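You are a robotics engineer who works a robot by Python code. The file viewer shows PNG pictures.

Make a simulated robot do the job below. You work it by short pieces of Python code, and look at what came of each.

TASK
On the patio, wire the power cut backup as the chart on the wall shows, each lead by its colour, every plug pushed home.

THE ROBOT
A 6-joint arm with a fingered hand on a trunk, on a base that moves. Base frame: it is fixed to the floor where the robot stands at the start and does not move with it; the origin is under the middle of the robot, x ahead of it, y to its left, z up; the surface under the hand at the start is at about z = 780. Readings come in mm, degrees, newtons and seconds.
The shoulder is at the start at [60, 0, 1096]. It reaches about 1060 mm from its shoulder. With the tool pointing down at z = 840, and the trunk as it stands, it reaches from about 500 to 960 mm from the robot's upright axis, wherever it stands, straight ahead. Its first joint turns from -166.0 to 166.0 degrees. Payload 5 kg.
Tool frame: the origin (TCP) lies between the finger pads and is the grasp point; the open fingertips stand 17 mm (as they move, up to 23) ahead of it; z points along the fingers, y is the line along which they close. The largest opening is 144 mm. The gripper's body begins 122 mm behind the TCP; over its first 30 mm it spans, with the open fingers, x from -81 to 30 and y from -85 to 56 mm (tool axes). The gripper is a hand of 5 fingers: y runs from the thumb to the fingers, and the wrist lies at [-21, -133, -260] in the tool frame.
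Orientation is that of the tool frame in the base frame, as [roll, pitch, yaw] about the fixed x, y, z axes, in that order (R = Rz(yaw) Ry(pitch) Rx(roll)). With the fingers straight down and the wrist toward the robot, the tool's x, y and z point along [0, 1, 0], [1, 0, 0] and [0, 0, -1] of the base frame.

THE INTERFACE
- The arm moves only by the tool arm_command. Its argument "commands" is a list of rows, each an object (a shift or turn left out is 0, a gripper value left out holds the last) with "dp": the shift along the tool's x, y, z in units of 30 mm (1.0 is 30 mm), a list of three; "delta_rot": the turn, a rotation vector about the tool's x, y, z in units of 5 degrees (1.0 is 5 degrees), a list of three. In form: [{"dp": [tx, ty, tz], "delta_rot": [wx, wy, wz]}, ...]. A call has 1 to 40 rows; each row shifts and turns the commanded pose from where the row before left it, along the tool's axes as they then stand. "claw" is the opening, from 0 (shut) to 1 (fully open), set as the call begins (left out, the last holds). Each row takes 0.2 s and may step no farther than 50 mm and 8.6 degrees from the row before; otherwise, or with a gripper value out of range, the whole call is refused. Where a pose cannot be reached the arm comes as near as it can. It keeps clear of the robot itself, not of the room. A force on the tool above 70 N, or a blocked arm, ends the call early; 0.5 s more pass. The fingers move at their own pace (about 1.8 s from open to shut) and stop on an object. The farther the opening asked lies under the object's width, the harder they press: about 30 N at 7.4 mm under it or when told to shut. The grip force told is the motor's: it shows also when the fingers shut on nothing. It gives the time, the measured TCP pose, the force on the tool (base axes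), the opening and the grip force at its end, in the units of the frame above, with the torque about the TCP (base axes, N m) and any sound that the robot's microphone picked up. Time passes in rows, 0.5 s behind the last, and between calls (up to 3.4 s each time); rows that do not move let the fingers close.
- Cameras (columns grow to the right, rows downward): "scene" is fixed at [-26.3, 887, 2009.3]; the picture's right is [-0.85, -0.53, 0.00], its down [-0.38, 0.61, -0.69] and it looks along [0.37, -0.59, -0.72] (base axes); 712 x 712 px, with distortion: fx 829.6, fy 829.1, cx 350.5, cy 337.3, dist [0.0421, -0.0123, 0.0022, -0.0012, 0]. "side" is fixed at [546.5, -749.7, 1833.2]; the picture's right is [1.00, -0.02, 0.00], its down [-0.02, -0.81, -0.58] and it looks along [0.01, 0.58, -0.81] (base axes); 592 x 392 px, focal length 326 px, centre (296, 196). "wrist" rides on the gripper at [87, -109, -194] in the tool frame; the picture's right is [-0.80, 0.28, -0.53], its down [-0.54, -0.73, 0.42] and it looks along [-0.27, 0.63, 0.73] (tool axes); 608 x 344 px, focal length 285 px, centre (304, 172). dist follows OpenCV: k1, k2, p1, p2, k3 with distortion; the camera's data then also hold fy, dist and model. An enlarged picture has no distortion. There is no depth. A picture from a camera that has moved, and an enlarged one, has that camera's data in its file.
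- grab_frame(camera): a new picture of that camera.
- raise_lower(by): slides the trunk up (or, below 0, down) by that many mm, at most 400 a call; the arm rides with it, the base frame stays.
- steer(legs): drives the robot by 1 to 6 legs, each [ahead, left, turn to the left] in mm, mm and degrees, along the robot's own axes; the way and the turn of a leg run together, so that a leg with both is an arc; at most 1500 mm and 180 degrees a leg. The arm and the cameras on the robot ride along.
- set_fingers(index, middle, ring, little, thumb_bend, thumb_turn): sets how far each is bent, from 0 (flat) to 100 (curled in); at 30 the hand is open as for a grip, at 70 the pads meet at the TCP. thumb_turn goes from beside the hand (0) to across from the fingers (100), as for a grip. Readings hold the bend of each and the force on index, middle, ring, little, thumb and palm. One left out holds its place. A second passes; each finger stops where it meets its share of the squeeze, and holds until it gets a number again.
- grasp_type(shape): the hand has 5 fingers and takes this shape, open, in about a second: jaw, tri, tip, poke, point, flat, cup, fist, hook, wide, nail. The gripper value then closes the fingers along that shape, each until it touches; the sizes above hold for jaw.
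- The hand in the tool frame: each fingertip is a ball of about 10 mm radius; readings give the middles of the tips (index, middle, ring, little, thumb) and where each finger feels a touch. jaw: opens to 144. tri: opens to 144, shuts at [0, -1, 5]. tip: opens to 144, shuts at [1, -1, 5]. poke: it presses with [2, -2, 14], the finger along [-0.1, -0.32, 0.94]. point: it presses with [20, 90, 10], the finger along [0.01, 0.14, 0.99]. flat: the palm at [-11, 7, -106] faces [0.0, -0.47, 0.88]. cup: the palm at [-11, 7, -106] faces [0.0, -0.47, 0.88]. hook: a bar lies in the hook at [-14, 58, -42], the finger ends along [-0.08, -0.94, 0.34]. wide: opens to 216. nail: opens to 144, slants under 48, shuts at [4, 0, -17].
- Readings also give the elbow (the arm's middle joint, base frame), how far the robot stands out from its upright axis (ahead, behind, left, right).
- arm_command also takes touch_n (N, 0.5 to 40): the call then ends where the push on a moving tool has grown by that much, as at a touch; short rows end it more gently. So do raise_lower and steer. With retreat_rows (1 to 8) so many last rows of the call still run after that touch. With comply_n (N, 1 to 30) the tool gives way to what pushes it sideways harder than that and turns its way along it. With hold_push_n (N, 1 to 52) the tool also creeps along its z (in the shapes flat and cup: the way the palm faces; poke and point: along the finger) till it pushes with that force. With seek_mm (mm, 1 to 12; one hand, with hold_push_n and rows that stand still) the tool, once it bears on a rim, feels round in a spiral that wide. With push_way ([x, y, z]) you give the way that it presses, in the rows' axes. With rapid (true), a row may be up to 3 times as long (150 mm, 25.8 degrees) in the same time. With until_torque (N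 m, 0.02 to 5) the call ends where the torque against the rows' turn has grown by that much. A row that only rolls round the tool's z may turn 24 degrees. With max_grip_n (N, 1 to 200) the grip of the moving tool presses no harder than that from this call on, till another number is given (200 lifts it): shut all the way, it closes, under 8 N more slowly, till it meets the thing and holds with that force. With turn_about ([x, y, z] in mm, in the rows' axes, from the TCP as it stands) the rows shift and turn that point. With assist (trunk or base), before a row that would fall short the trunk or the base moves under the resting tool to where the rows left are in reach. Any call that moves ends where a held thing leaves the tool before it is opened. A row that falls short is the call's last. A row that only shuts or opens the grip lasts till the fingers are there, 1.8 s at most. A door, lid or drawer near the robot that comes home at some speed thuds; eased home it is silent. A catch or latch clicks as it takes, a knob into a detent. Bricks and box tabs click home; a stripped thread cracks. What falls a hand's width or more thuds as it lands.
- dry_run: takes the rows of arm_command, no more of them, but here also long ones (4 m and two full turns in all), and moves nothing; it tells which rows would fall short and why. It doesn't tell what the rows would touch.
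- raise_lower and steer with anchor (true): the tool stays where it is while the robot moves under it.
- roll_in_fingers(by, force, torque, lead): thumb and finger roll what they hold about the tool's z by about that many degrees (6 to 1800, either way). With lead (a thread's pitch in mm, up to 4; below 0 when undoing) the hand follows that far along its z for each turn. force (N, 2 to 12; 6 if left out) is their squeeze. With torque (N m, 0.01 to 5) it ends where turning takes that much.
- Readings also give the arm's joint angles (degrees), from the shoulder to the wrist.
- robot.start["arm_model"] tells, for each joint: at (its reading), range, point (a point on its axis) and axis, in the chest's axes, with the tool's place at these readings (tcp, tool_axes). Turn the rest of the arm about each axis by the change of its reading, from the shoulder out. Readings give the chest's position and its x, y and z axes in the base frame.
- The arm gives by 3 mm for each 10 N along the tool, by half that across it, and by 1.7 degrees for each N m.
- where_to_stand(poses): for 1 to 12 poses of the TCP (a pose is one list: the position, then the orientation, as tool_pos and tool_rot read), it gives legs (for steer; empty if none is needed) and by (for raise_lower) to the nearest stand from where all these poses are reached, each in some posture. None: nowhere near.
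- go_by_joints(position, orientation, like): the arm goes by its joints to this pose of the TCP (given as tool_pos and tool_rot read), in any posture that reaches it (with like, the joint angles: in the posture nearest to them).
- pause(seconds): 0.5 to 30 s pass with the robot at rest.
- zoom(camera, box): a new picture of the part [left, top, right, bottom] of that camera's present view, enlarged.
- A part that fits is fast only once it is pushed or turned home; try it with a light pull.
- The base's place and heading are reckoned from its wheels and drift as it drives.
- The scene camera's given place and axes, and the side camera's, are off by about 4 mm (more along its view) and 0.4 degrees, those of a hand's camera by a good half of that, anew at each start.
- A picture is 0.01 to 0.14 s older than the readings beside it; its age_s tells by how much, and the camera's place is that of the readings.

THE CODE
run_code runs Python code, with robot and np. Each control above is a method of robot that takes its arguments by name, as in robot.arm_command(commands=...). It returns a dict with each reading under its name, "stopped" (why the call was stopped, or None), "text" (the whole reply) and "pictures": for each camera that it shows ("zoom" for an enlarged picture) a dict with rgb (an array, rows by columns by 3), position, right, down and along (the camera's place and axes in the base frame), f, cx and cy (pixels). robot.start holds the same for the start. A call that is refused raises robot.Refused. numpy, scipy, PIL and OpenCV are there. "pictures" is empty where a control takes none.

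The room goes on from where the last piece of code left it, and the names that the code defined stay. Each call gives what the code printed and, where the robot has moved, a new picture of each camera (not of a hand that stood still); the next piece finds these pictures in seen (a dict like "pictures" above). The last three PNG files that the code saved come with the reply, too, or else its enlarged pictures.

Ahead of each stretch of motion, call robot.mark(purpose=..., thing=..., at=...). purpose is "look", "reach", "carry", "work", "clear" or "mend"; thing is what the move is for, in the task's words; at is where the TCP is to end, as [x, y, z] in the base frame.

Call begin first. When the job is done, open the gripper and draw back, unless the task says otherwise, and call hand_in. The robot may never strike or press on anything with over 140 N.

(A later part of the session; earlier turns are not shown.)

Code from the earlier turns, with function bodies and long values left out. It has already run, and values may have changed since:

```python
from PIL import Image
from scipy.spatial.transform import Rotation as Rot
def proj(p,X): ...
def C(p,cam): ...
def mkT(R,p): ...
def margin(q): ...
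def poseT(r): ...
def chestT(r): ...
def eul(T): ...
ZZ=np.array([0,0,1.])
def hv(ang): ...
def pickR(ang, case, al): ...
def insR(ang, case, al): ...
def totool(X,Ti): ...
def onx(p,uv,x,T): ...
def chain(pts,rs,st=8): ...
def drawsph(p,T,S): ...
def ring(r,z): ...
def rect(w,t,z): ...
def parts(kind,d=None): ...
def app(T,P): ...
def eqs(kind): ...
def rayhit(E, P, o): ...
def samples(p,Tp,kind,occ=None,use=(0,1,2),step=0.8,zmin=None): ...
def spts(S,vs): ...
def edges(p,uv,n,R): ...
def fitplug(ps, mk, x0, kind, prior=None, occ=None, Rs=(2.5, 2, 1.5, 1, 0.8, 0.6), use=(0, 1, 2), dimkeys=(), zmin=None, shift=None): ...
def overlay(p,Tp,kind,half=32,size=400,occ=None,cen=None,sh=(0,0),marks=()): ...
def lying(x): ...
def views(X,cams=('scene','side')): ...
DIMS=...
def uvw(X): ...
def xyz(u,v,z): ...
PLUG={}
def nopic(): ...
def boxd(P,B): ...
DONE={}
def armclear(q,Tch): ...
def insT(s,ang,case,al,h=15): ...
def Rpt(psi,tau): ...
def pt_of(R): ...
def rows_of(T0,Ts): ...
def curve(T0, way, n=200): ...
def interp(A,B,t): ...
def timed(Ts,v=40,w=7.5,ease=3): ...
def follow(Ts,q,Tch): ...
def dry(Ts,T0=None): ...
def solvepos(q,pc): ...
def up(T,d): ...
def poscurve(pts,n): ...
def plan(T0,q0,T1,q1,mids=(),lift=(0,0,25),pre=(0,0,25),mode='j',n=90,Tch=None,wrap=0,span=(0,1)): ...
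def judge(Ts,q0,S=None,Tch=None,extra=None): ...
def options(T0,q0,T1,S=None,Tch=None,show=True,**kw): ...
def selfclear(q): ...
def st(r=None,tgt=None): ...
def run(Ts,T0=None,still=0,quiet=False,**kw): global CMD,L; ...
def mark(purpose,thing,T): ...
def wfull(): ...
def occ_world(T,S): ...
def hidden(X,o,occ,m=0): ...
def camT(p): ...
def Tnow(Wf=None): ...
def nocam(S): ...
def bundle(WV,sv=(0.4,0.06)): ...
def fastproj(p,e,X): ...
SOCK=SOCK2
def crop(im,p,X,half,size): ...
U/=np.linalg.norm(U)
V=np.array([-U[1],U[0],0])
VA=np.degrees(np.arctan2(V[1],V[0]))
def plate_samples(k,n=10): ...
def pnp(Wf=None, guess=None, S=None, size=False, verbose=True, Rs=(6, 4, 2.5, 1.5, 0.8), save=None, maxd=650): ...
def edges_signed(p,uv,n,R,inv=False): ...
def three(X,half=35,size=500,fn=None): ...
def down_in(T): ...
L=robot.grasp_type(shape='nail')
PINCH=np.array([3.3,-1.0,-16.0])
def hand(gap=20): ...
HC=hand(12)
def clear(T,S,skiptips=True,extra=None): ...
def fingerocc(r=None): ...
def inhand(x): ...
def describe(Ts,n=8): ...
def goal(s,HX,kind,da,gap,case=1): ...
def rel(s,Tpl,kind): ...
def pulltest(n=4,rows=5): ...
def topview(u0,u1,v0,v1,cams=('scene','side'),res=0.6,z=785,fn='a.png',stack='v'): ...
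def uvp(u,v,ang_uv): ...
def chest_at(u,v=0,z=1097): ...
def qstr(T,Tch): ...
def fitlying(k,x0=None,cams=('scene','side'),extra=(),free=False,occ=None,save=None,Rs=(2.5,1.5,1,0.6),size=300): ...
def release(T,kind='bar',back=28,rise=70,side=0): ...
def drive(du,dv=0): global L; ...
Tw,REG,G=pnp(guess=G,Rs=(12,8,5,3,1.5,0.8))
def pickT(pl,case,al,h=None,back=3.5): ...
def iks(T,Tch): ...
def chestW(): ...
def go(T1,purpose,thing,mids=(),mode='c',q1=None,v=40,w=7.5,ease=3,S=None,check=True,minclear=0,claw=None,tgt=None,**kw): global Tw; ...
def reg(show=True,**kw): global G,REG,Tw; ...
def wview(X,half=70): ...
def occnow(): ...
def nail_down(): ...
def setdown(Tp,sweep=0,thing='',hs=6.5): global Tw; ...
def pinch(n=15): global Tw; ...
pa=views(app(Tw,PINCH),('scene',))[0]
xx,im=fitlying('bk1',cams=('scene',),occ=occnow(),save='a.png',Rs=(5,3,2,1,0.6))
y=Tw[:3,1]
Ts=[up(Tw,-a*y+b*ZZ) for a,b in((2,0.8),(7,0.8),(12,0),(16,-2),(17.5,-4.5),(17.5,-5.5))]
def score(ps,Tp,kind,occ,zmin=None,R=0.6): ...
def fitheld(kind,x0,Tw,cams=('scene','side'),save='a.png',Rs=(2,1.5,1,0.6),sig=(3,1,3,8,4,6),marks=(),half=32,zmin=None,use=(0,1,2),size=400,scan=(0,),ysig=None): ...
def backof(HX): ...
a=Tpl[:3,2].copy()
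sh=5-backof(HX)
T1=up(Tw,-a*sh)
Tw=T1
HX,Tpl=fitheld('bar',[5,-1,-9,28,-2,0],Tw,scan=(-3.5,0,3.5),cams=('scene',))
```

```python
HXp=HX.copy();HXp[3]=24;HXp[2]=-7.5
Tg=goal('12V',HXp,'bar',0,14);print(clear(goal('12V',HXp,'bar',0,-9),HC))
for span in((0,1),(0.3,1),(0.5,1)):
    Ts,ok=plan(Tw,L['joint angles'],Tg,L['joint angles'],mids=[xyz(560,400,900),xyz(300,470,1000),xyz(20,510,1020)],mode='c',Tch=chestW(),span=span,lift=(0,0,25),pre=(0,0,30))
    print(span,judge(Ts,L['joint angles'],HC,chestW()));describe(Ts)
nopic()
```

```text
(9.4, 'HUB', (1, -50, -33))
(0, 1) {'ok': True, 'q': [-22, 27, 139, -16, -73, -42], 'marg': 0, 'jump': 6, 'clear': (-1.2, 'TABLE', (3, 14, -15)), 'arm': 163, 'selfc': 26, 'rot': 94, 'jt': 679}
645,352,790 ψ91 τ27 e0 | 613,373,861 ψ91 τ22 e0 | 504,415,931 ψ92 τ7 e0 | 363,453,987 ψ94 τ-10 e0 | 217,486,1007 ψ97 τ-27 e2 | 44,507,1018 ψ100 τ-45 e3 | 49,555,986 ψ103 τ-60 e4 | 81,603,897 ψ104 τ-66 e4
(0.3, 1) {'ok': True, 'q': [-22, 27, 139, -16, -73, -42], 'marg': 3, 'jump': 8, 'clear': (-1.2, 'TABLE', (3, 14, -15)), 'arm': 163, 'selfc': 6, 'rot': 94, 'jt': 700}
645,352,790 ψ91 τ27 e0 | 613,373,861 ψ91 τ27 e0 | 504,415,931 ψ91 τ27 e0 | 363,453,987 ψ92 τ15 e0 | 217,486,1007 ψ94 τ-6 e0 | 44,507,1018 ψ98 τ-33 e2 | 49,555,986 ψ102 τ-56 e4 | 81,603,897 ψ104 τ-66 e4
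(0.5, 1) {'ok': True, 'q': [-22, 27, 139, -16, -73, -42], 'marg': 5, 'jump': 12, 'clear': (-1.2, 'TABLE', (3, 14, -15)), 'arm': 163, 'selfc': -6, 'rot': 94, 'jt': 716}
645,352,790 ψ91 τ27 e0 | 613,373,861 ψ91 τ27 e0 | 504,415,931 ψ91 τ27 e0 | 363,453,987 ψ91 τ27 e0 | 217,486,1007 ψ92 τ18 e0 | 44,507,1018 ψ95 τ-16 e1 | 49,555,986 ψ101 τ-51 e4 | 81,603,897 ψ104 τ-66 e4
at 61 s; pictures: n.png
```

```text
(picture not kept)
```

```python
def hover_measure(s,kind,HX0,cams=('scene','side'),scan=(-2,0,2),**kw):
    global HX,Tpl
    reg();HX,Tpl=fitheld(kind,HX0,Tw,marks=[SOCK[s]],half=36,size=420,cams=cams,scan=scan,**kw);return rel(s,Tpl,kind)
if go(Tg,'carry','black lead to HUB 12 V',mids=[xyz(560,400,900),xyz(300,495,995),xyz(25,530,1015)],span=(0.15,1),lift=(0,0,25),pre=(0,0,30),S=HC,minclear=-3,v=34,w=6,ease=4):
    hover_measure('12V','bar',HXp)
```

```text
31 {'ok': True, 'q': [-22, 27, 139, -16, -73, -42], 'marg': 3, 'jump': 6, 'clear': (-1.2, 'TABLE', (3, 14, -15)), 'arm': 163, 'selfc': 17, 'rot': 94, 'jt': 672}
t68.2 pinch[604.4  70.6 895.1] psi/tau[104.8 -65.6] F[0.6, 0.0, -0.5] Tq[0.02, -0.01, 0.02] gap4.1 grip7.0 ff[5.6, 0.0, 0.1, 0.0, 5.5] tips[[4.4, 11.7, -15.8], [2.6, -14.6, -17.2]] q[-22  27 138 -17 -73 -41] err[ 0.1 -2.2 -3. ] [-0.2  0.4  0.2]  {'touch': [[3.1, 5.2, -11.1], None, None, None, [2.3, -5.0, -13.2]], "joints allow a turn about the tool's z of": [280.0, -60.0]}
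pnp [-1.35  0.26 -3.02 -0.04 -0.08  0.07 25.39] sd [0.14 0.12 0.03] {'PANEL': 1.0, 'W_LINK': 0.8, 'W_POW': 1.0, 'SOL_IN': 1.0, 'CHARGE': 1.0, '9V': 0.7, '12V': 1.0, 'F_POW': 0.8, 'F_LINK': 0.9}
held [ 4.55 -0.37 -7.86 22.15 -6.81 -0.  ] back 4.1 [(92, 0.97), (11, 0.73), (42, 0.69)] [[0.0, -0.0], [-0.0, 0.0], [-0.0, 0.0]]
tip-socket (u,v,z) [ 1.49 -1.01 10.92] lean(u,v) deg [ 1.9 -2.2] yaw 0.2
at 68 s; pictures: scene, wrist, side, a.png
```

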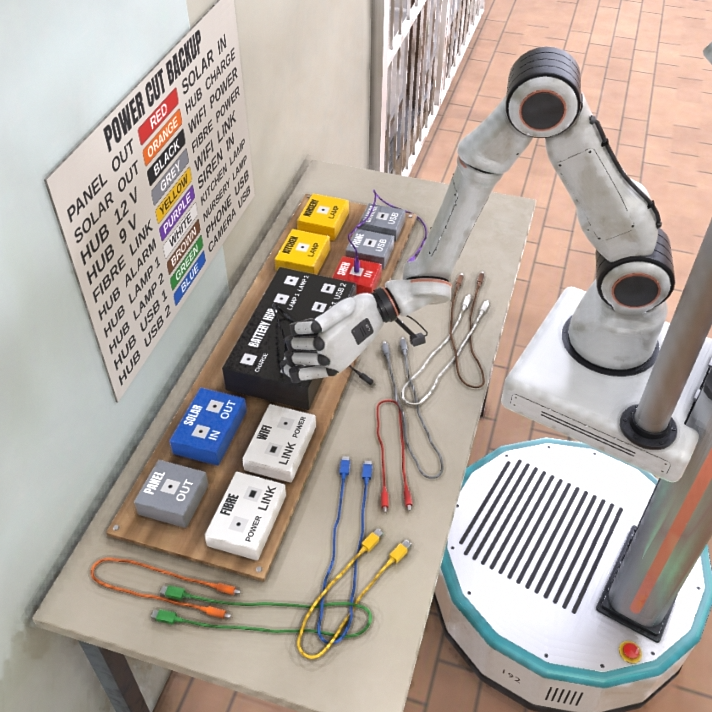

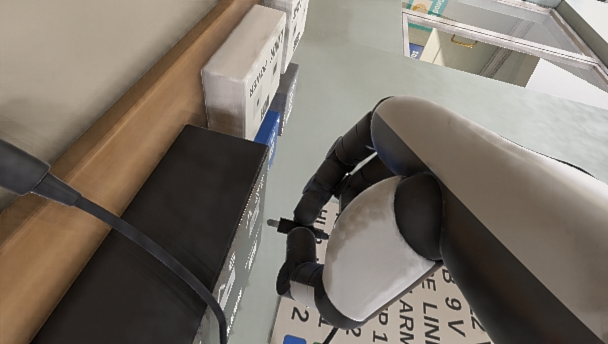

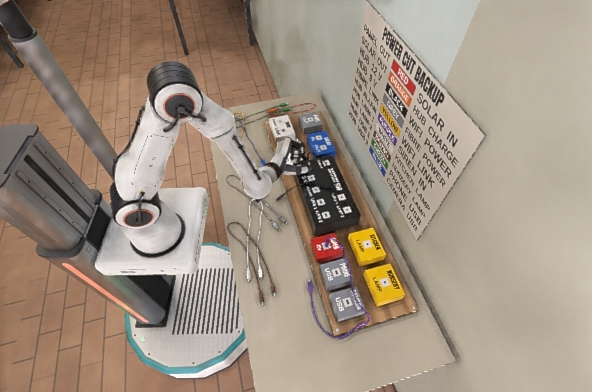

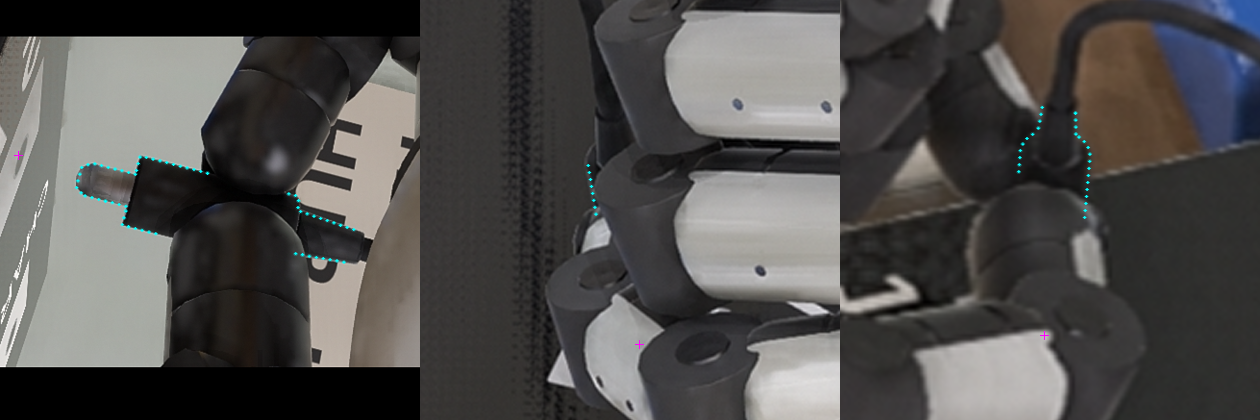

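```python
def enter(s,kind,da,thing,depth=5,tn=4,off=(0,0)):
    global Tw
    Tg=up(goal(s,HX,kind,da,0),off[0]*U+off[1]*V);print('seated clearance',clear(goal(s,HX,kind,da,-DIMS[kind]['nL']),HC))
    Ts=timed([interp(Tw,up(Tg,3.5),t) for t in np.linspace(0,1,6)],v=4,w=2,ease=1.5)+[up(Tg,h) for h in np.arange(2,-depth-0.1,-1.25)]
    mark('work',thing,up(Tg,-DIMS[kind]['nL']));run(Ts,T0=Tw,touch_n=tn,quiet=True)
    Tw=G@Tnow();d=uvw(Tw[:3,3])-uvw(Tg[:3,3]);print('entered: tool vs rim pose',d,'F',L['force'],'stop' if L['stopped'] else '',L.get('heard',''));return d
def press(n=14,grip=35,rows=8):
    global Tw
    z0=Tw[2,3];run([Tw]*rows,T0=Tw,claw=0,max_grip_n=grip,hold_push_n=n,push_way=down_in(Tw),quiet=True)
    Tw=G@Tnow();print('press: sank %.1f'%(z0-Tw[2,3]),'F',L['force'],'mean',L.get('mean force'),'grip',L['grasp_force'],L.get('touch'),'heard:',L.get('heard',''),L['stopped'] or '');return L.get('heard','')
def seated(s,kind,save='a.png',cams=('scene','side')):
    # fit the plug's depth, starting from the socket's axis
    global Tw,REG,G
    reg(False);d=DIMS[kind];x=Tw[:3,1].copy();x[2]=0;x/=np.linalg.norm(x)
    if kind!='bar': x=U*np.sign(x@U)
    R0=np.array([x,np.cross(-ZZ,x),-ZZ]).T;mk=lambda v:mkT(Rot.from_rotvec(np.radians([v[3],v[4],0])).as_matrix()@R0,SOCK[s]+[v[0],v[1],v[2]+d['L']/2])
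    occ=occnow();ps=[wview(SOCK[s]+14*ZZ,62)]+views(SOCK[s]+14*ZZ,cams);best=None
    for g in(0,2.5,5):
        xx,Tp,q,sh=fitplug(ps,mk,[0,0,g,0,0],kind,prior=lambda v:[v[0]/0.3,v[1]/0.3,v[3]/1,v[4]/1],occ=occ,Rs=(2,1.2,0.6),shift=[0.8]+[0.2]*len(cams),zmin=SOCK[s][2]+1,use=(0,2))
        sc=sum(a*(b-0.3) for a,b in q)
        if best is None or sc>best[0]: best=(sc,xx,Tp,q,sh)
    _,xx,Tp,q,sh=best;print('seated: gap %.1f'%xx[2],xx,q,sh.round(1).tolist())
    if save: Image.fromarray(np.hstack([overlay(p,Tp,kind,size=360,occ=occ,sh=s_,half=30) for p,s_ in zip(ps,sh)])).save(save)
    return xx[2]
d=enter('12V','bar',0,'black plug into HUB 12 V')
if d[2]<-1.8:
    if press(): pulltest()
seated('12V','bar')
```

```text
seated clearance (5.8, 'HUB', (1, -50, -33))
entered: tool vs rim pose [-1.17 -1.92 -1.7 ] F [1.2, -1.8, 0.0] stop 
seated: gap 5.3 [-0.44 -0.23  5.34  0.48 -0.53] [(76, 0.3), (33, 0.61)] [[-0.1, 0.7], [0.0, 0.0], [-0.1, 0.0]]
at 71 s; pictures: scene, wrist, side, a.png
```

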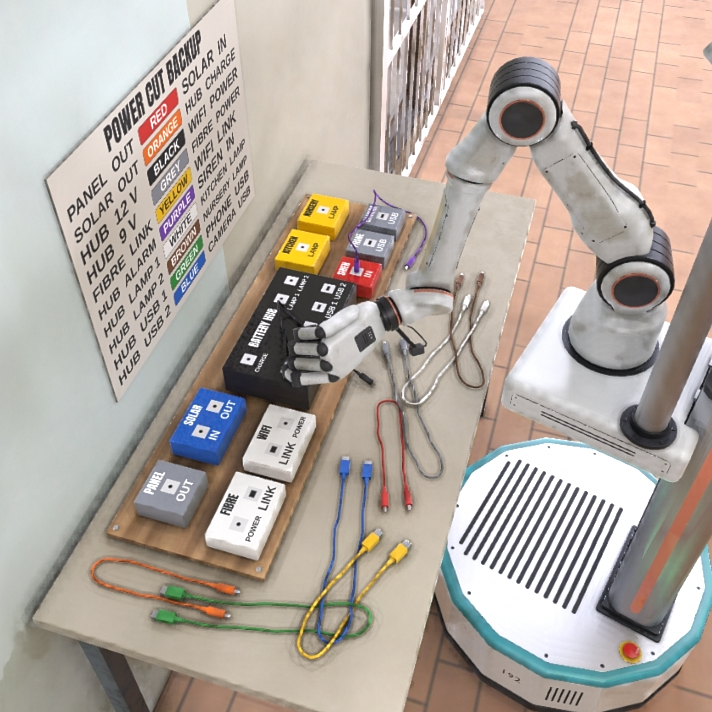

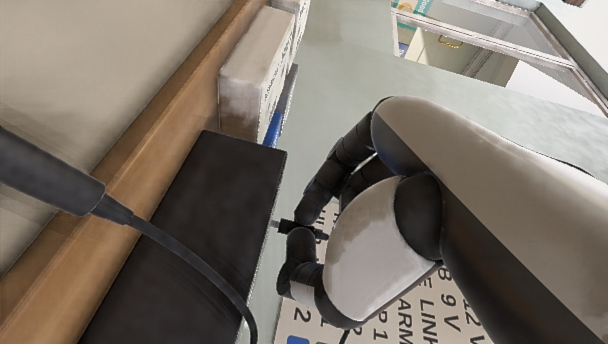

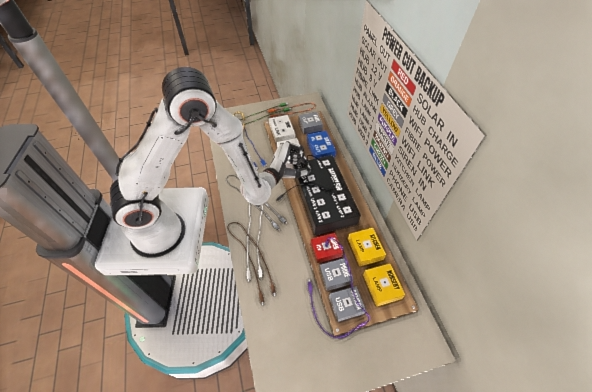

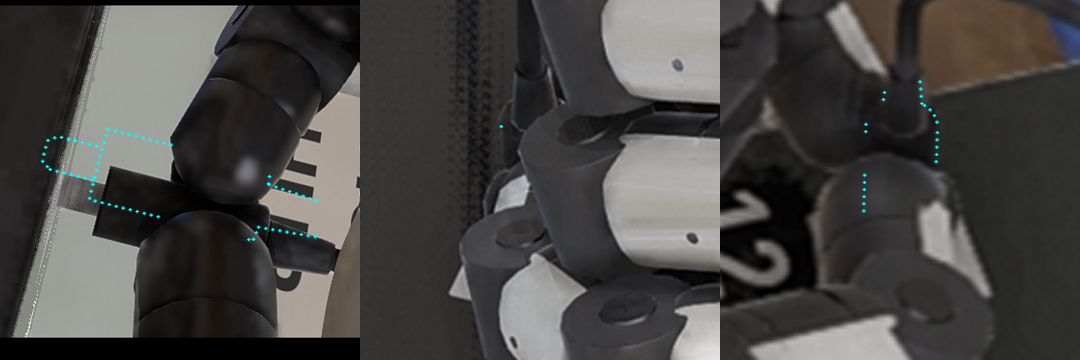

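```python
Tg=goal('12V',HX,'bar',0,0);Tn=Tnow();Tgood=mkT(Tg[:3,:3],Tg[:3,3]+xyz(*d));print('bad G moved the tool by',Tw[:3,3]-Tgood[:3,3])
G=Tgood@np.linalg.inv(Tn);Tw=Tgood
def keepreg():
    global Tw,REG
    G0=G.copy()
    def reg_(p):
        q=C(p,'wrist');M=G0@camT(q);q['position']=M[:3,3];q['right'],q['down'],q['along']=M[:3,:3].T;return q
    REG=reg_;Tw=G@Tnow()
import inspect
_seated_src=None
def seated(s,kind,save='a.png',cams=('scene','side')):
    keepreg();d=DIMS[kind];x=Tw[:3,1].copy();x[2]=0;x/=np.linalg.norm(x)
    if kind!='bar': x=U*np.sign(x@U)
    R0=np.array([x,np.cross(-ZZ,x),-ZZ]).T;mk=lambda v:mkT(Rot.from_rotvec(np.radians([v[3],v[4],0])).as_matrix()@R0,SOCK[s]+[v[0],v[1],v[2]+d['L']/2])
    occ=occnow();ps=[wview(SOCK[s]+14*ZZ,62)]+views(SOCK[s]+14*ZZ,cams);best=None
    for g in(0,2.5,5):
        xx,Tp,q,sh=fitplug(ps,mk,[0,0,g,0,0],kind,prior=lambda v:[v[0]/0.3,v[1]/0.3,v[3]/1,v[4]/1],occ=occ,Rs=(2,1.2,0.6),shift=[0.8]+[0.2]*len(cams),zmin=SOCK[s][2]+1,use=(0,2))
        sc=sum(a*(b-0.3) for a,b in q)
        if best is None or sc>best[0]: best=(sc,xx,Tp,q,sh)
    _,xx,Tp,q,sh=best;print('seated: gap %.1f'%xx[2],xx,q,sh.round(1).tolist())
    if save: Image.fromarray(np.hstack([overlay(p,Tp,kind,size=360,occ=occ,sh=s_,half=30) for p,s_ in zip(ps,sh)])).save(save)
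    return xx[2]
def press(n=14,grip=35,rows=8,shift=(0,0)):
    global Tw
    z0=Tw[2,3];T1=up(Tw,shift[0]*U+shift[1]*V);run([T1]*rows,T0=Tw,claw=0,max_grip_n=grip,hold_push_n=n,push_way=down_in(Tw),quiet=True)
    Tw=G@Tnow();print('press: sank %.1f'%(z0-Tw[2,3]),'F',L['force'],'mean',L.get('mean force'),'grip',L['grasp_force'],L.get('touch'),'heard:',L.get('heard',''),L['stopped'] or '');return L.get('heard','')
if press(shift=(0.9,1.3)): pulltest()
seated('12V','bar')
```

```text
bad G moved the tool by [ 9.73 -1.55 -0.6 ]
press: sank 7.1 F [0.0, -4.4, 8.0] mean [-0.24, -3.03, 9.1] grip 29.5 [[1.0, 4.0, -10.5], None, None, None, [3.9, -6.1, -9.8]] heard: snap 
pull: F [1.6, -2.2, -5.4] mean [0.55, -2.41, -4.03] rose 2.2  
seated: gap 1.8 [ 0.14 -0.08  1.76  2.99  4.01] [(62, 0.77), (19, 0.79), (42, 0.62)] [[0.3, -0.8], [0.0, -0.0], [0.1, 0.0]]
at 74 s; pictures: scene, wrist, side, a.png
```

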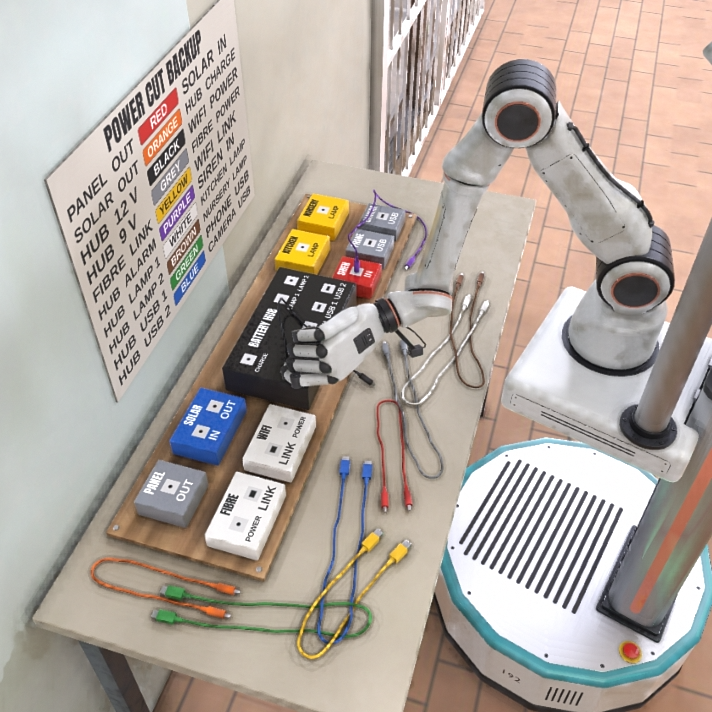

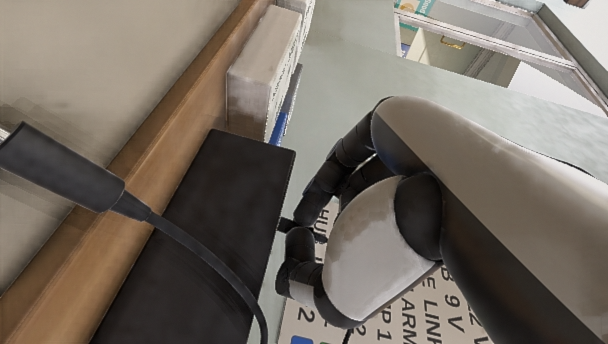

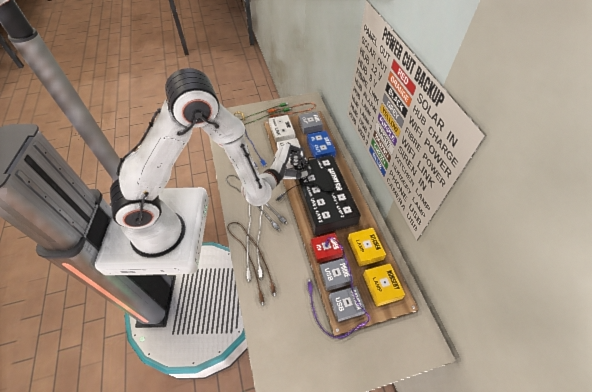

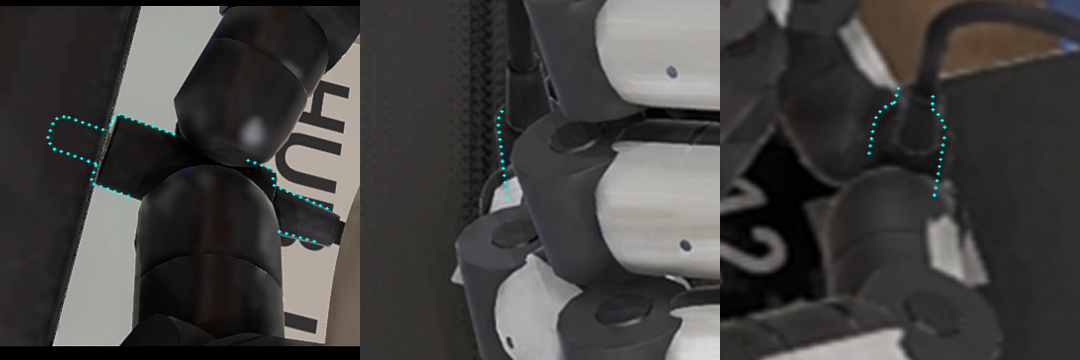

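```python
DONE['12V']='bk'
mark('clear','black plug in HUB 12 V',up(Tw,-35*V+80*ZZ))
Tw=release(Tw,rise=80,back=22)
reg()
pw=wview(SOCK['12V']+12*ZZ,50);Image.fromarray(crop(np.asarray(pw['rgb']).astype(np.uint8),pw,SOCK['12V']+12*ZZ,25,400)).save('b.png')
topview(-470,840,240,780,res=0.9)
```

```text
t79.0 pinch[574.7  62.3 958.2] psi/tau[105.  -68.1] F[0.0, 0.1, -0.4] Tq[0.03, 0.0, -0.01] gap16.5 grip0.0 ff[0.1, 0.0, 0.0, 0.0, 0.0] tips[[4.4, 18.5, -13.8], [2.7, -20.6, -17.3]] q[-22  15 146 -18 -72 -39] err[ 0.7 -1.8  2.3] [0.5 0.1 0.5]  {"joints allow a turn about the tool's z of": [270.0, -60.0]}
pnp [ 0.6  -0.66 -0.98  0.13 -0.16  0.27 25.35] sd [0.1  0.05 0.04] {'PANEL': 1.0, 'W_LINK': 1.0, 'W_POW': 1.0, 'SOL_IN': 1.0, 'SOL_OUT': 1.0, 'CHARGE': 1.0, '12V': 0.7, '9V': 0.8, 'F_POW': 1.0, 'F_LINK': 0.9}
at 79 s; pictures: scene, wrist, side, b.png, a.png
```

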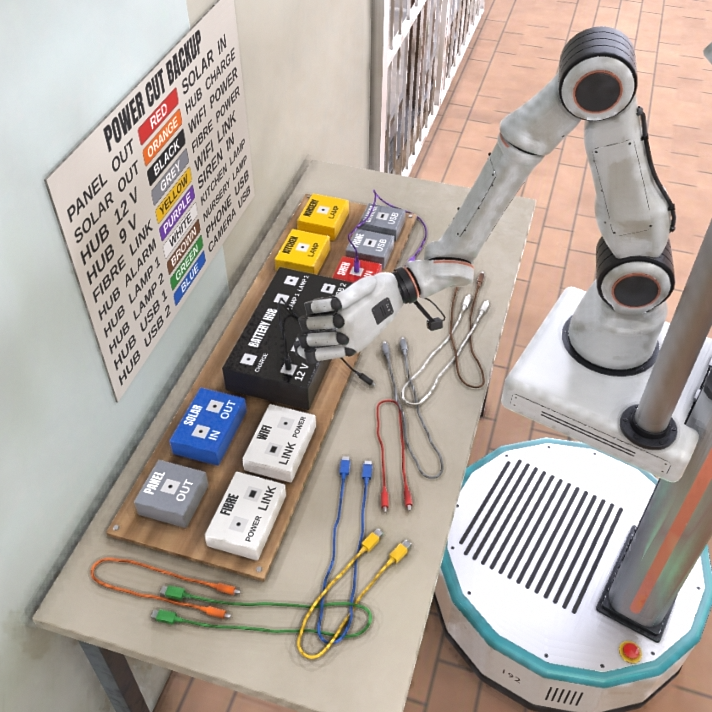

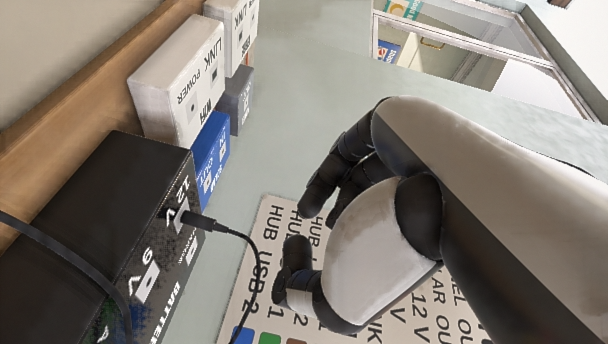

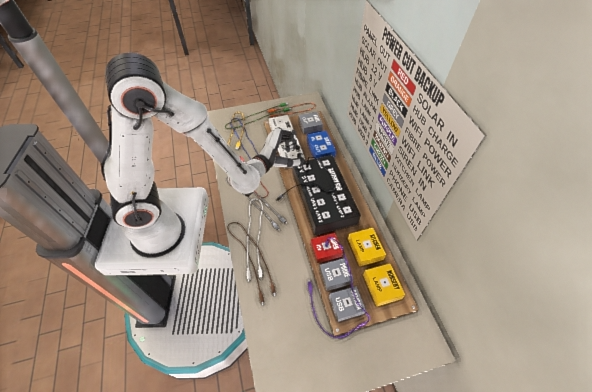

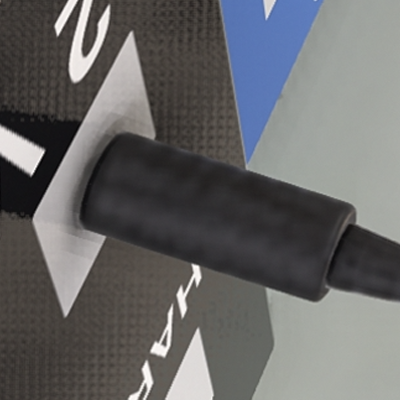

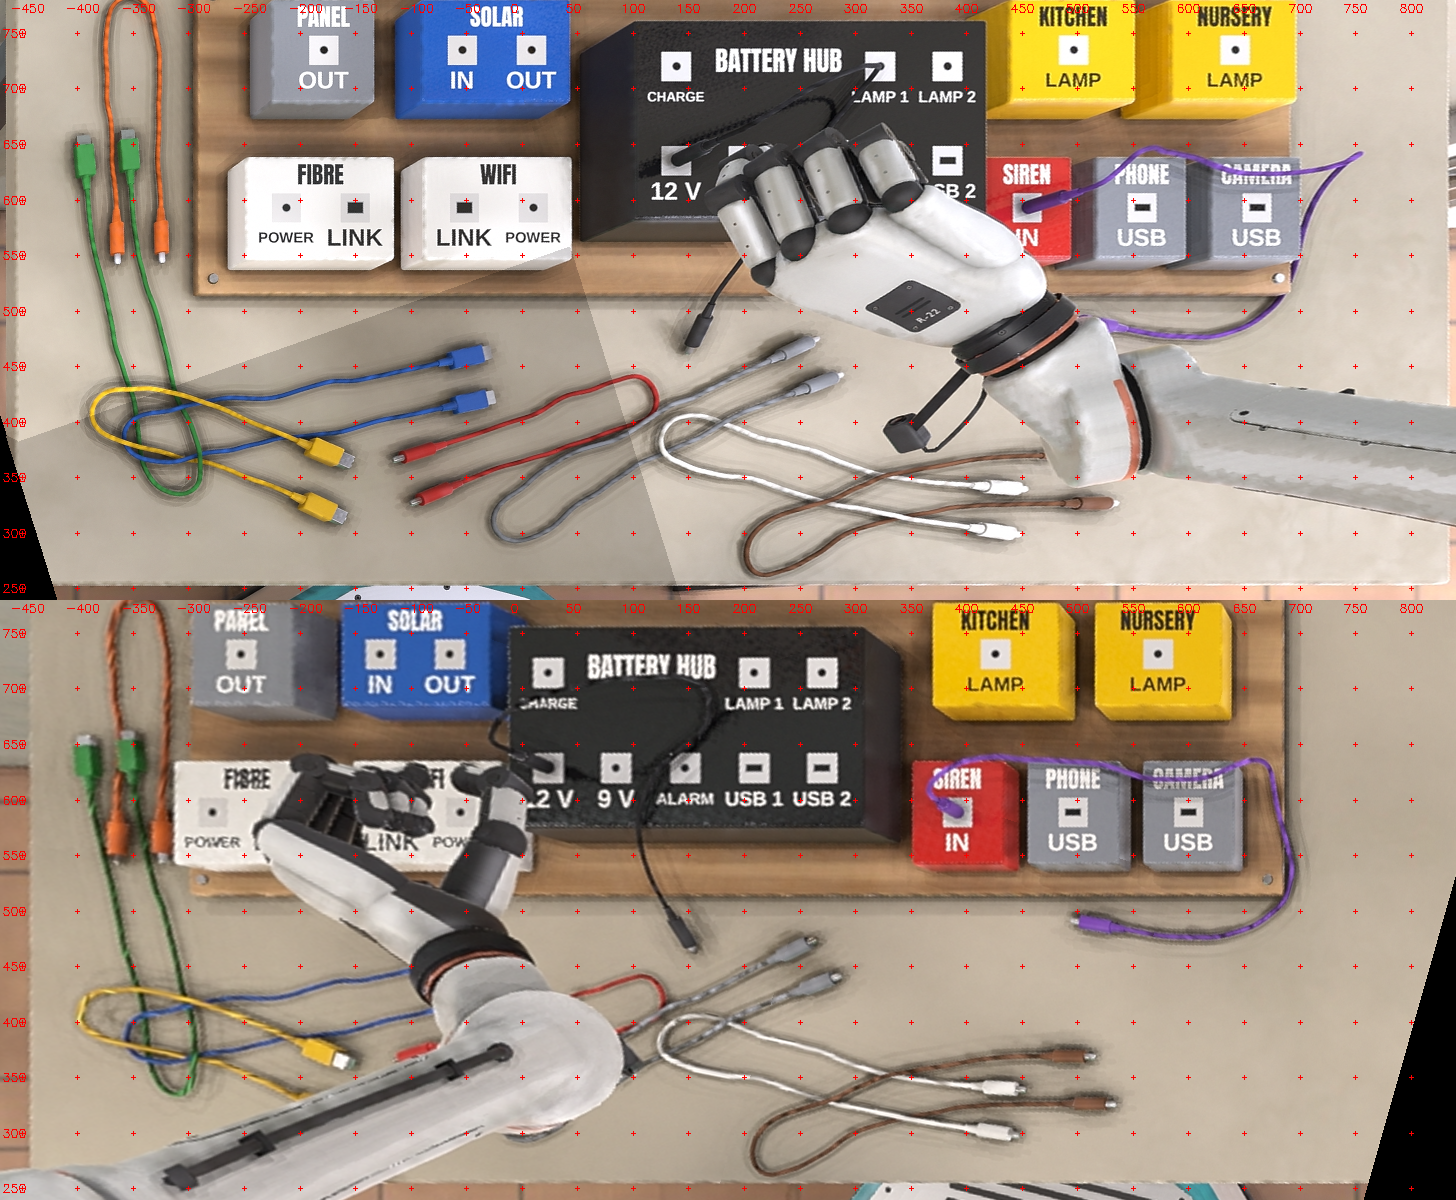

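```python
for bu,bv,bz in((0,-100,1097),(0,-90,1150),(-50,-90,1150),(50,-120,1097)):
    Tch=chest_at(bu,bv,bz);print('base',bu,bv,bz)
    for k in('re2','pu1','br1','br2','wh1','wh2','gy1','gy2','ye1','ye2'):
        print(' ',k,qstr(pickT(PLUG[k],1,28),Tch))
    for s,da in(('PANEL',0),('SOL_IN',0),('LAMP1',0),('LAMP2',0),('KITCHEN',-30),('NURSERY',-50)):
        T=insT(s,VA+da,1,22,h=17);print(' ',s,qstr(T,Tch),clear(T,HC)[:2] if bu==50 else '')
nopic()
```

```text
base 0 -100 1097
  re2 [1, 28, 140, 85, 49, -135] / [1, 28, 140, -69, -49, 71] self82 arm163
  pu1 [44, 75, 42, 27, 79, -88] / [44, 75, 43, -107, -79, 137] self28 arm163
  br1 [17, 58, 77, -67, 89, 154] / [17, 57, 77, 165, -89, 26]x self117 arm99
  br2 [21, 54, 84, -68, 83, 156] / [21, 54, 84, 160, -83, 24] self119 arm123
  wh1 [14, 52, 88, -63, 88, 162] / [14, 52, 88, 168, -88, 33]x self109 arm107
  wh2 [16, 49, 93, -62, 86, 165] / [16, 49, 93, 168, -86, 35]x self106 arm124
  gy1 [-10, 49, 94, -65, 82, 163] / [-10, 49, 94, 162, -82, 30] self111 arm91
  gy2 [-7, 47, 97, -65, 81, 166] / [-7, 47, 97, 161, -81, 32] self110 arm97
  ye1 [-39, 59, 74, -25, 111, -163] / [-39, 59, 74, -133, -111, 89] self32 arm118
  ye2 [-41, 53, 85, -18, 103, -158] / [-41, 53, 85, -134, -103, 86] self35 arm121
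  PANEL [-24, 51, 98, 125, 54, 111] / [-24, 51, 98, -27, -54, -41] self150 arm89 
  SOL_IN [-11, 50, 99, 108, 61, 114] / [-11, 50, 99, -39, -61, -34] self144 arm71 
  LAMP1 [21, 58, 78, 65, 79, 128] / [21, 57, 78, -69, -79, -7] self127 arm111 
  LAMP2 [25, 63, 68, 59, 84, 132] / [25, 63, 68, -72, -84, 0] self124 arm121 
  KITCHEN [26, 65, 68, 89, 57, 137] / [26, 65, 68, -60, -57, -13] self146 arm104 
  NURSERY [29, 73, 51, 102, 39, 147] / [29, 73, 51, -58, -39, -13] self140 arm98 
base 0 -90 1150
  re2 [1, 38, 139, 93, 51, -148] / [1, 38, 139, -60, -51, 59] self89 arm163
  pu1 [45, 80, 40, 29, 77, -90] / [45, 80, 40, -107, -77, 134] self29 arm163
  br1 [18, 63, 76, -67, 85, 158] / [18, 63, 76, 162, -84, 27]x self115 arm99
  br2 [21, 59, 83, -68, 79, 161] / [21, 59, 83, 156, -79, 25] self116 arm123
  wh1 [14, 57, 87, -63, 83, 167] / [14, 57, 87, 165, -83, 34]x self107 arm107
  wh2 [16, 55, 92, -61, 81, 170]x / [16, 55, 93, 165, -81, 36]x self104 arm124
  gy1 [-10, 54, 93, -65, 77, 169] / [-10, 54, 94, 158, -77, 32] self109 arm91
  gy2 [-7, 53, 97, -65, 76, 171]x / [-7, 53, 97, 158, -76, 34] self107 arm97
  ye1 [-40, 64, 73, -22, 105, -161] / [-40, 64, 74, -135, -105, 85] self37 arm118
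  ye2 [-41, 59, 85, -15, 97, -156] / [-41, 59, 85, -136, -97, 83] self41 arm121
  PANEL [-24, 57, 97, 126, 59, 105] / [-24, 57, 97, -22, -59, -44] self146 arm89 
  SOL_IN [-11, 56, 98, 110, 64, 108] / [-11, 56, 98, -35, -64, -38] self140 arm71 
  LAMP1 [22, 63, 77, 67, 80, 123] / [22, 63, 77, -68, -80, -11] self126 arm111 
  LAMP2 [26, 68, 67, 60, 84, 128] / [26, 68, 67, -71, -83, -4] self123 arm121 
  KITCHEN [27, 70, 66, 91, 59, 132] / [27, 70, 66, -57, -59, -17] self147 arm104 
  NURSERY [29, 79, 49, 105, 41, 142] / [29, 78, 49, -54, -41, -17] self143 arm98 
base -50 -90 1150
  re2 [10, 39, 136, 82, 52, -145] / [10, 39, 136, -70, -52, 63] self86 arm163
  pu1 none
  br1 [21, 66, 68, -68, 86, 153] / [21, 66, 68, 162, -86, 23] self120 arm99
  br2 [25, 63, 75, -70, 80, 155] / [25, 63, 75, 156, -80, 21] self121 arm123
  wh1 [19, 60, 81, -65, 84, 162] / [19, 60, 81, 163, -84, 30]x self112 arm107
  wh2 [21, 58, 86, -64, 82, 165] / [21, 58, 86, 163, -82, 33]x self109 arm124
  gy1 [-5, 55, 92, -68, 75, 167] / [-5, 55, 92, 155, -75, 29] self113 arm91
  gy2 [-2, 54, 95, -67, 74, 169] / [-2, 54, 95, 154, -74, 30] self111 arm97
  ye1 [-35, 61, 79, -23, 102, -163] / [-35, 61, 79, -140, -102, 81] self44 arm118
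  ye2 [-37, 56, 90, -17, 94, -158] / [-37, 56, 90, -141, -94, 78] self48 arm121
  PANEL [-19, 56, 98, 120, 61, 106] / [-19, 56, 98, -27, -61, -41] self143 arm89 
  SOL_IN [-6, 57, 97, 104, 66, 109] / [-6, 57, 97, -40, -66, -35] self139 arm71 
  LAMP1 [25, 67, 68, 61, 83, 127] / [25, 67, 68, -71, -83, -5] self123 arm111 
  LAMP2 [29, 73, 55, 55, 87, 132] / [29, 73, 55, -74, -87, 3] self120 arm121 
  KITCHEN [30, 76, 54, 84, 60, 140] / [30, 76, 54, -64, -60, -8] self143 arm104 
  NURSERY [32, 90, 26, 87, 40, 162] / [32, 90, 26, -72, -40, 3] self132 arm98 
base 50 -120 1097
  re2 [-9, 29, 139, 95, 47, -134] / [-9, 29, 139, -61, -47, 71] self84 arm163
  pu1 [40, 68, 57, 34, 71, -89] / [40, 68, 57, -107, -71, 131] self38 arm163
  br1 [12, 57, 79, -65, 91, 156] / [12, 56, 79, 168, -91, 30]x self112 arm99
  br2 [16, 53, 87, -66, 85, 159] / [16, 53, 87, 163, -85, 28]x self114 arm123
  wh1 [9, 52, 89, -61, 90, 164] / [9, 51, 89, 172, -90, 37]x self104 arm107
  wh2 [11, 49, 94, -59, 88, 168] / [11, 49, 95, 172, -88, 39]x self101 arm124
  gy1 [-15, 51, 90, -63, 86, 163] / [-15, 51, 90, 167, -86, 33]x self109 arm91
  gy2 [-12, 49, 94, -62, 85, 165] / [-12, 49, 94, 167, -85, 34]x self107 arm97
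  ye1 [-42, 65, 61, -27, 120, -164] / [-42, 65, 61, -126, -120, 97] self21 arm118
  ye2 [-44, 59, 74, -19, 109, -157] / [-44, 59, 74, -129, -109, 93] self25 arm121
  PANEL [-28, 54, 91, 130, 49, 112] / [-28, 54, 91, -25, -49, -42] self154 arm89 (4.8, 'WIFI')
  SOL_IN [-16, 52, 95, 114, 56, 115] / [-16, 52, 95, -36, -56, -35] self148 arm71 (7.6, 'SOLAR')
  LAMP1 [16, 56, 81, 71, 75, 128] / [16, 56, 81, -67, -75, -10] self131 arm111 (5.8, 'HUB')
  LAMP2 [21, 60, 72, 65, 79, 131] / [21, 60, 72, -70, -79, -4] self128 arm121 (5.8, 'HUB')
  KITCHEN [22, 63, 72, 96, 55, 133] / [22, 63, 72, -55, -55, -18] self148 arm104 (1.6, 'relief SIREN')
  NURSERY [25, 69, 58, 112, 37, 139] / [25, 69, 58, -49, -37, -22] self144 arm98 (5.8, 'NURSERY')
at 79 s; pictures: n.png
```

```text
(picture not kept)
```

```python
for k in('re1','re2'):
    xx,im=fitlying(k,cams=('scene',));PLUG[k]=xx[:4]
Tp=pickT(PLUG['re2'],1,28,back=5)
mark('reach','red lead, first plug',Tp)
c=uvw(L['chest position']);drive(0-c[0],-100-c[1])
reg(Rs=(12,8,5,3,1.5,0.8))
oo=options(Tw,L['joint angles'],up(Tp,22),Tch=chestW(),mids=[xyz(-120,400,930)],lift=(0,0,0),pre=(0,0,50))
nopic()
```

```text
re1 [336.88 185.66 784.88 121.87   0.36   0.  ] uv [-94.97 372.75 784.88] ang -163 [(124, 1.0)]
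re2 [304.85 161.81 784.89 127.35   0.17  -0.  ] uv [-79.94 335.75 784.89] ang -157 [(125, 1.0)]
t80.9 pinch[413.9 290.1 958.8] psi/tau[104.9 -68.2] F[0.5, -1.1, -0.4] Tq[0.02, 0.03, 0.04] gap16.5 grip0.1 ff[0.0, 0.1, 0.0, 0.0, 0.0] tips[[4.4, 18.5, -13.8], [2.7, -20.6, -17.3]] q[-22  15 146 -18 -72 -39]  
[-97.5, -19.9, 0.4] [  -6.83  -99.07 1098.7 ]
pnp [ 4.08 -8.19 -0.21 -0.02  0.03 -0.17 25.4 ] sd [0.31 0.22 0.18] {'PANEL': 1.0, 'F_LINK': 1.0, 'F_POW': 1.0}
0 j {'ok': True, 'q': [2, 23, 142, 80, 49, -130], 'marg': -6, 'jump': 3, 'clear': (25.1, 'TABLE', (-62, 24, -57)), 'arm': 187, 'selfc': 67, 'rot': 127, 'jt': 437}
1 j {'ok': True, 'q': [1, 23, 142, -74, -49, 76], 'marg': -3, 'jump': 2, 'clear': (25.1, 'TABLE', (-62, 24, -57)), 'arm': 187, 'selfc': 73, 'rot': 111, 'jt': 297}
2 c {'ok': True, 'q': [1, 23, 142, -74, -49, 76], 'marg': -3, 'jump': 7, 'clear': (25.1, 'TABLE', (-62, 24, -57)), 'arm': 187, 'selfc': 73, 'rot': 115, 'jt': 439}
at 81 s; pictures: scene, wrist, side, n.png
```

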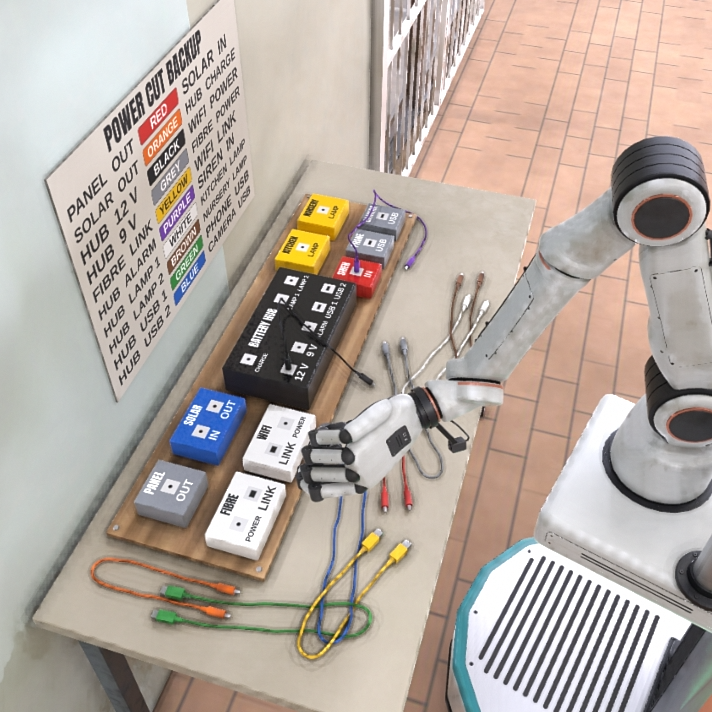

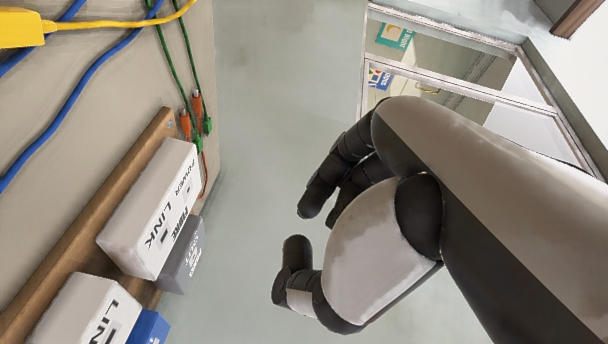

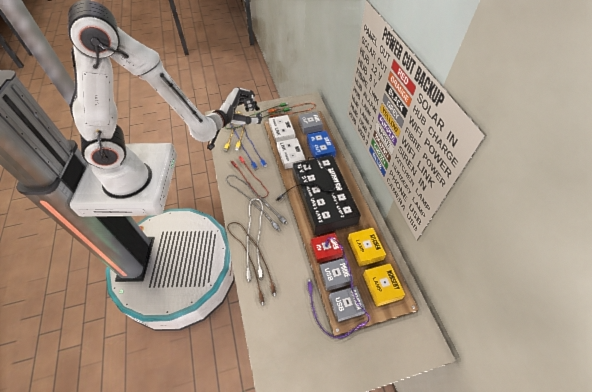

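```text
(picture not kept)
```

```python
def search(T1,midsets,modes=('c','j'),spans=((0,1),),S=None,minclear=8,half=None,top=3,**kw):
    Tch=chestW();q0=L['joint angles'];res=[];sols=[q for q in iks(T1,Tch) if margin(q)>1 and (half is None or q[5]*half>0)]
    if not sols: print('no posture',qstr(T1,Tch));return None
    for mi,mids in enumerate(midsets):
        for mode in modes:
            for var in (sols if mode=='j' else spans):
                k=dict(mids=mids,mode=mode,q1=var) if mode=='j' else dict(mids=mids,mode=mode,q1=sols[0],span=var)
                kk={a:b for a,b in k.items() if a!='q1'};Ts,ok=plan(Tw,q0,T1,k['q1'],Tch=Tch,n=60,**kk,**kw);j=judge(Ts,q0,S,Tch)
                good=ok and j['ok'] and j['marg']>=1 and j['clear'][0]>=minclear and j['arm']>=25 and j['selfc']>0 and (half is None or j['q'][4]*half>0)
                cost=j['jt']+2*j['rot']+8*j['jump']+(0 if good else 5000-min(j['marg'],1)*20-min(j['clear'][0]-minclear,0)*10)
                res.append((cost,mi,k,j,Ts))
    res.sort(key=lambda r:r[0])
    for c,mi,k,j,Ts in res[:top]: print(round(c),'mids',mi,k['mode'],k.get('span',''),j)
    describe(res[0][4]);return ({**res[0][2],**kw} if res[0][0]<5000 else None)
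k=search(up(Tp,22),[[xyz(-150,440,900)],[xyz(-140,420,870)],[xyz(-160,460,920),xyz(-120,390,860)]],spans=((0,1),(0,0.7)),lift=(0,0,0),pre=(0,0,20))
if k and go(up(Tp,22),'reach','red lead, first plug',claw=15,tgt=Tp,**k):
    Tc=Tw.copy();reg();print(Tw[:3,3]-Tc[:3,3])
    xx,im=fitlying('re2',extra=[wview(PLUG['re2'][:3])],occ=occnow(),free=True,save='a.png')
```

```text
495 mids 0 j  {'ok': True, 'q': [1, 23, 142, -74, -49, 76], 'marg': 1, 'jump': 3, 'clear': (25.1, 'TABLE', (-62, 24, -57)), 'arm': 192, 'selfc': 77, 'rot': 111, 'jt': 249}
497 mids 2 j  {'ok': True, 'q': [1, 23, 142, -74, -49, 76], 'marg': 1, 'jump': 3, 'clear': (25.1, 'TABLE', (-62, 24, -57)), 'arm': 194, 'selfc': 77, 'rot': 112, 'jt': 249}
498 mids 1 j  {'ok': True, 'q': [1, 23, 142, -74, -49, 76], 'marg': 1, 'jump': 3, 'clear': (25.1, 'TABLE', (-62, 24, -57)), 'arm': 193, 'selfc': 77, 'rot': 111, 'jt': 252}
-168,476,955 ψ104 τ-68 e6 | -162,463,930 ψ101 τ-57 e13 | -153,446,907 ψ93 τ-42 e20 | -137,421,886 ψ77 τ-18 e24 | -113,388,869 ψ61 τ3 e19 | -87,353,852 ψ45 τ19 e9 | -75,337,835 ψ37 τ27 e0 | -75,337,813 ψ37 τ28 e0
18 {'ok': True, 'q': [1, 23, 142, -74, -49, 76], 'marg': 1, 'jump': 2, 'clear': (25.1, 'TABLE', (-62, 24, -57)), 'arm': 186, 'selfc': 77, 'rot': 111, 'jt': 249}
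t84.9 pinch[303.8 161.9 816.1] psi/tau[37.7 28. ] F[0.2, -0.8, 0.0] Tq[0.01, -0.04, -0.02] gap15.5 grip0.0 ff[0.0, 0.0, 0.0, 0.0, 0.0] tips[[3.8, 18.0, -15.1], [3.0, -19.1, -16.7]] q[  1  23 142 -74 -49  76] err[-4.2  4.   2.9] [-0.1  0.1  0.3]  {"joints allow a turn about the tool's z of": [20.0, -220.0]}
pnp [-1.07  2.24  3.4   0.03  0.06  0.14 25.39] sd [0.09 0.24 0.18] {'PANEL': 1.0, 'F_POW': 1.0, 'F_LINK': 1.0, 'SOL_IN': 1.0, 'SOL_OUT': 1.0}
[-0.93  0.57  2.95]
re2 [305.16 161.46 785.   127.28  -0.34  -0.  ] uv [-79.52 335.95 785.  ] ang -157 [(126, 0.97), (83, 0.92)]
at 85 s; pictures: scene, wrist, side, a.png
```

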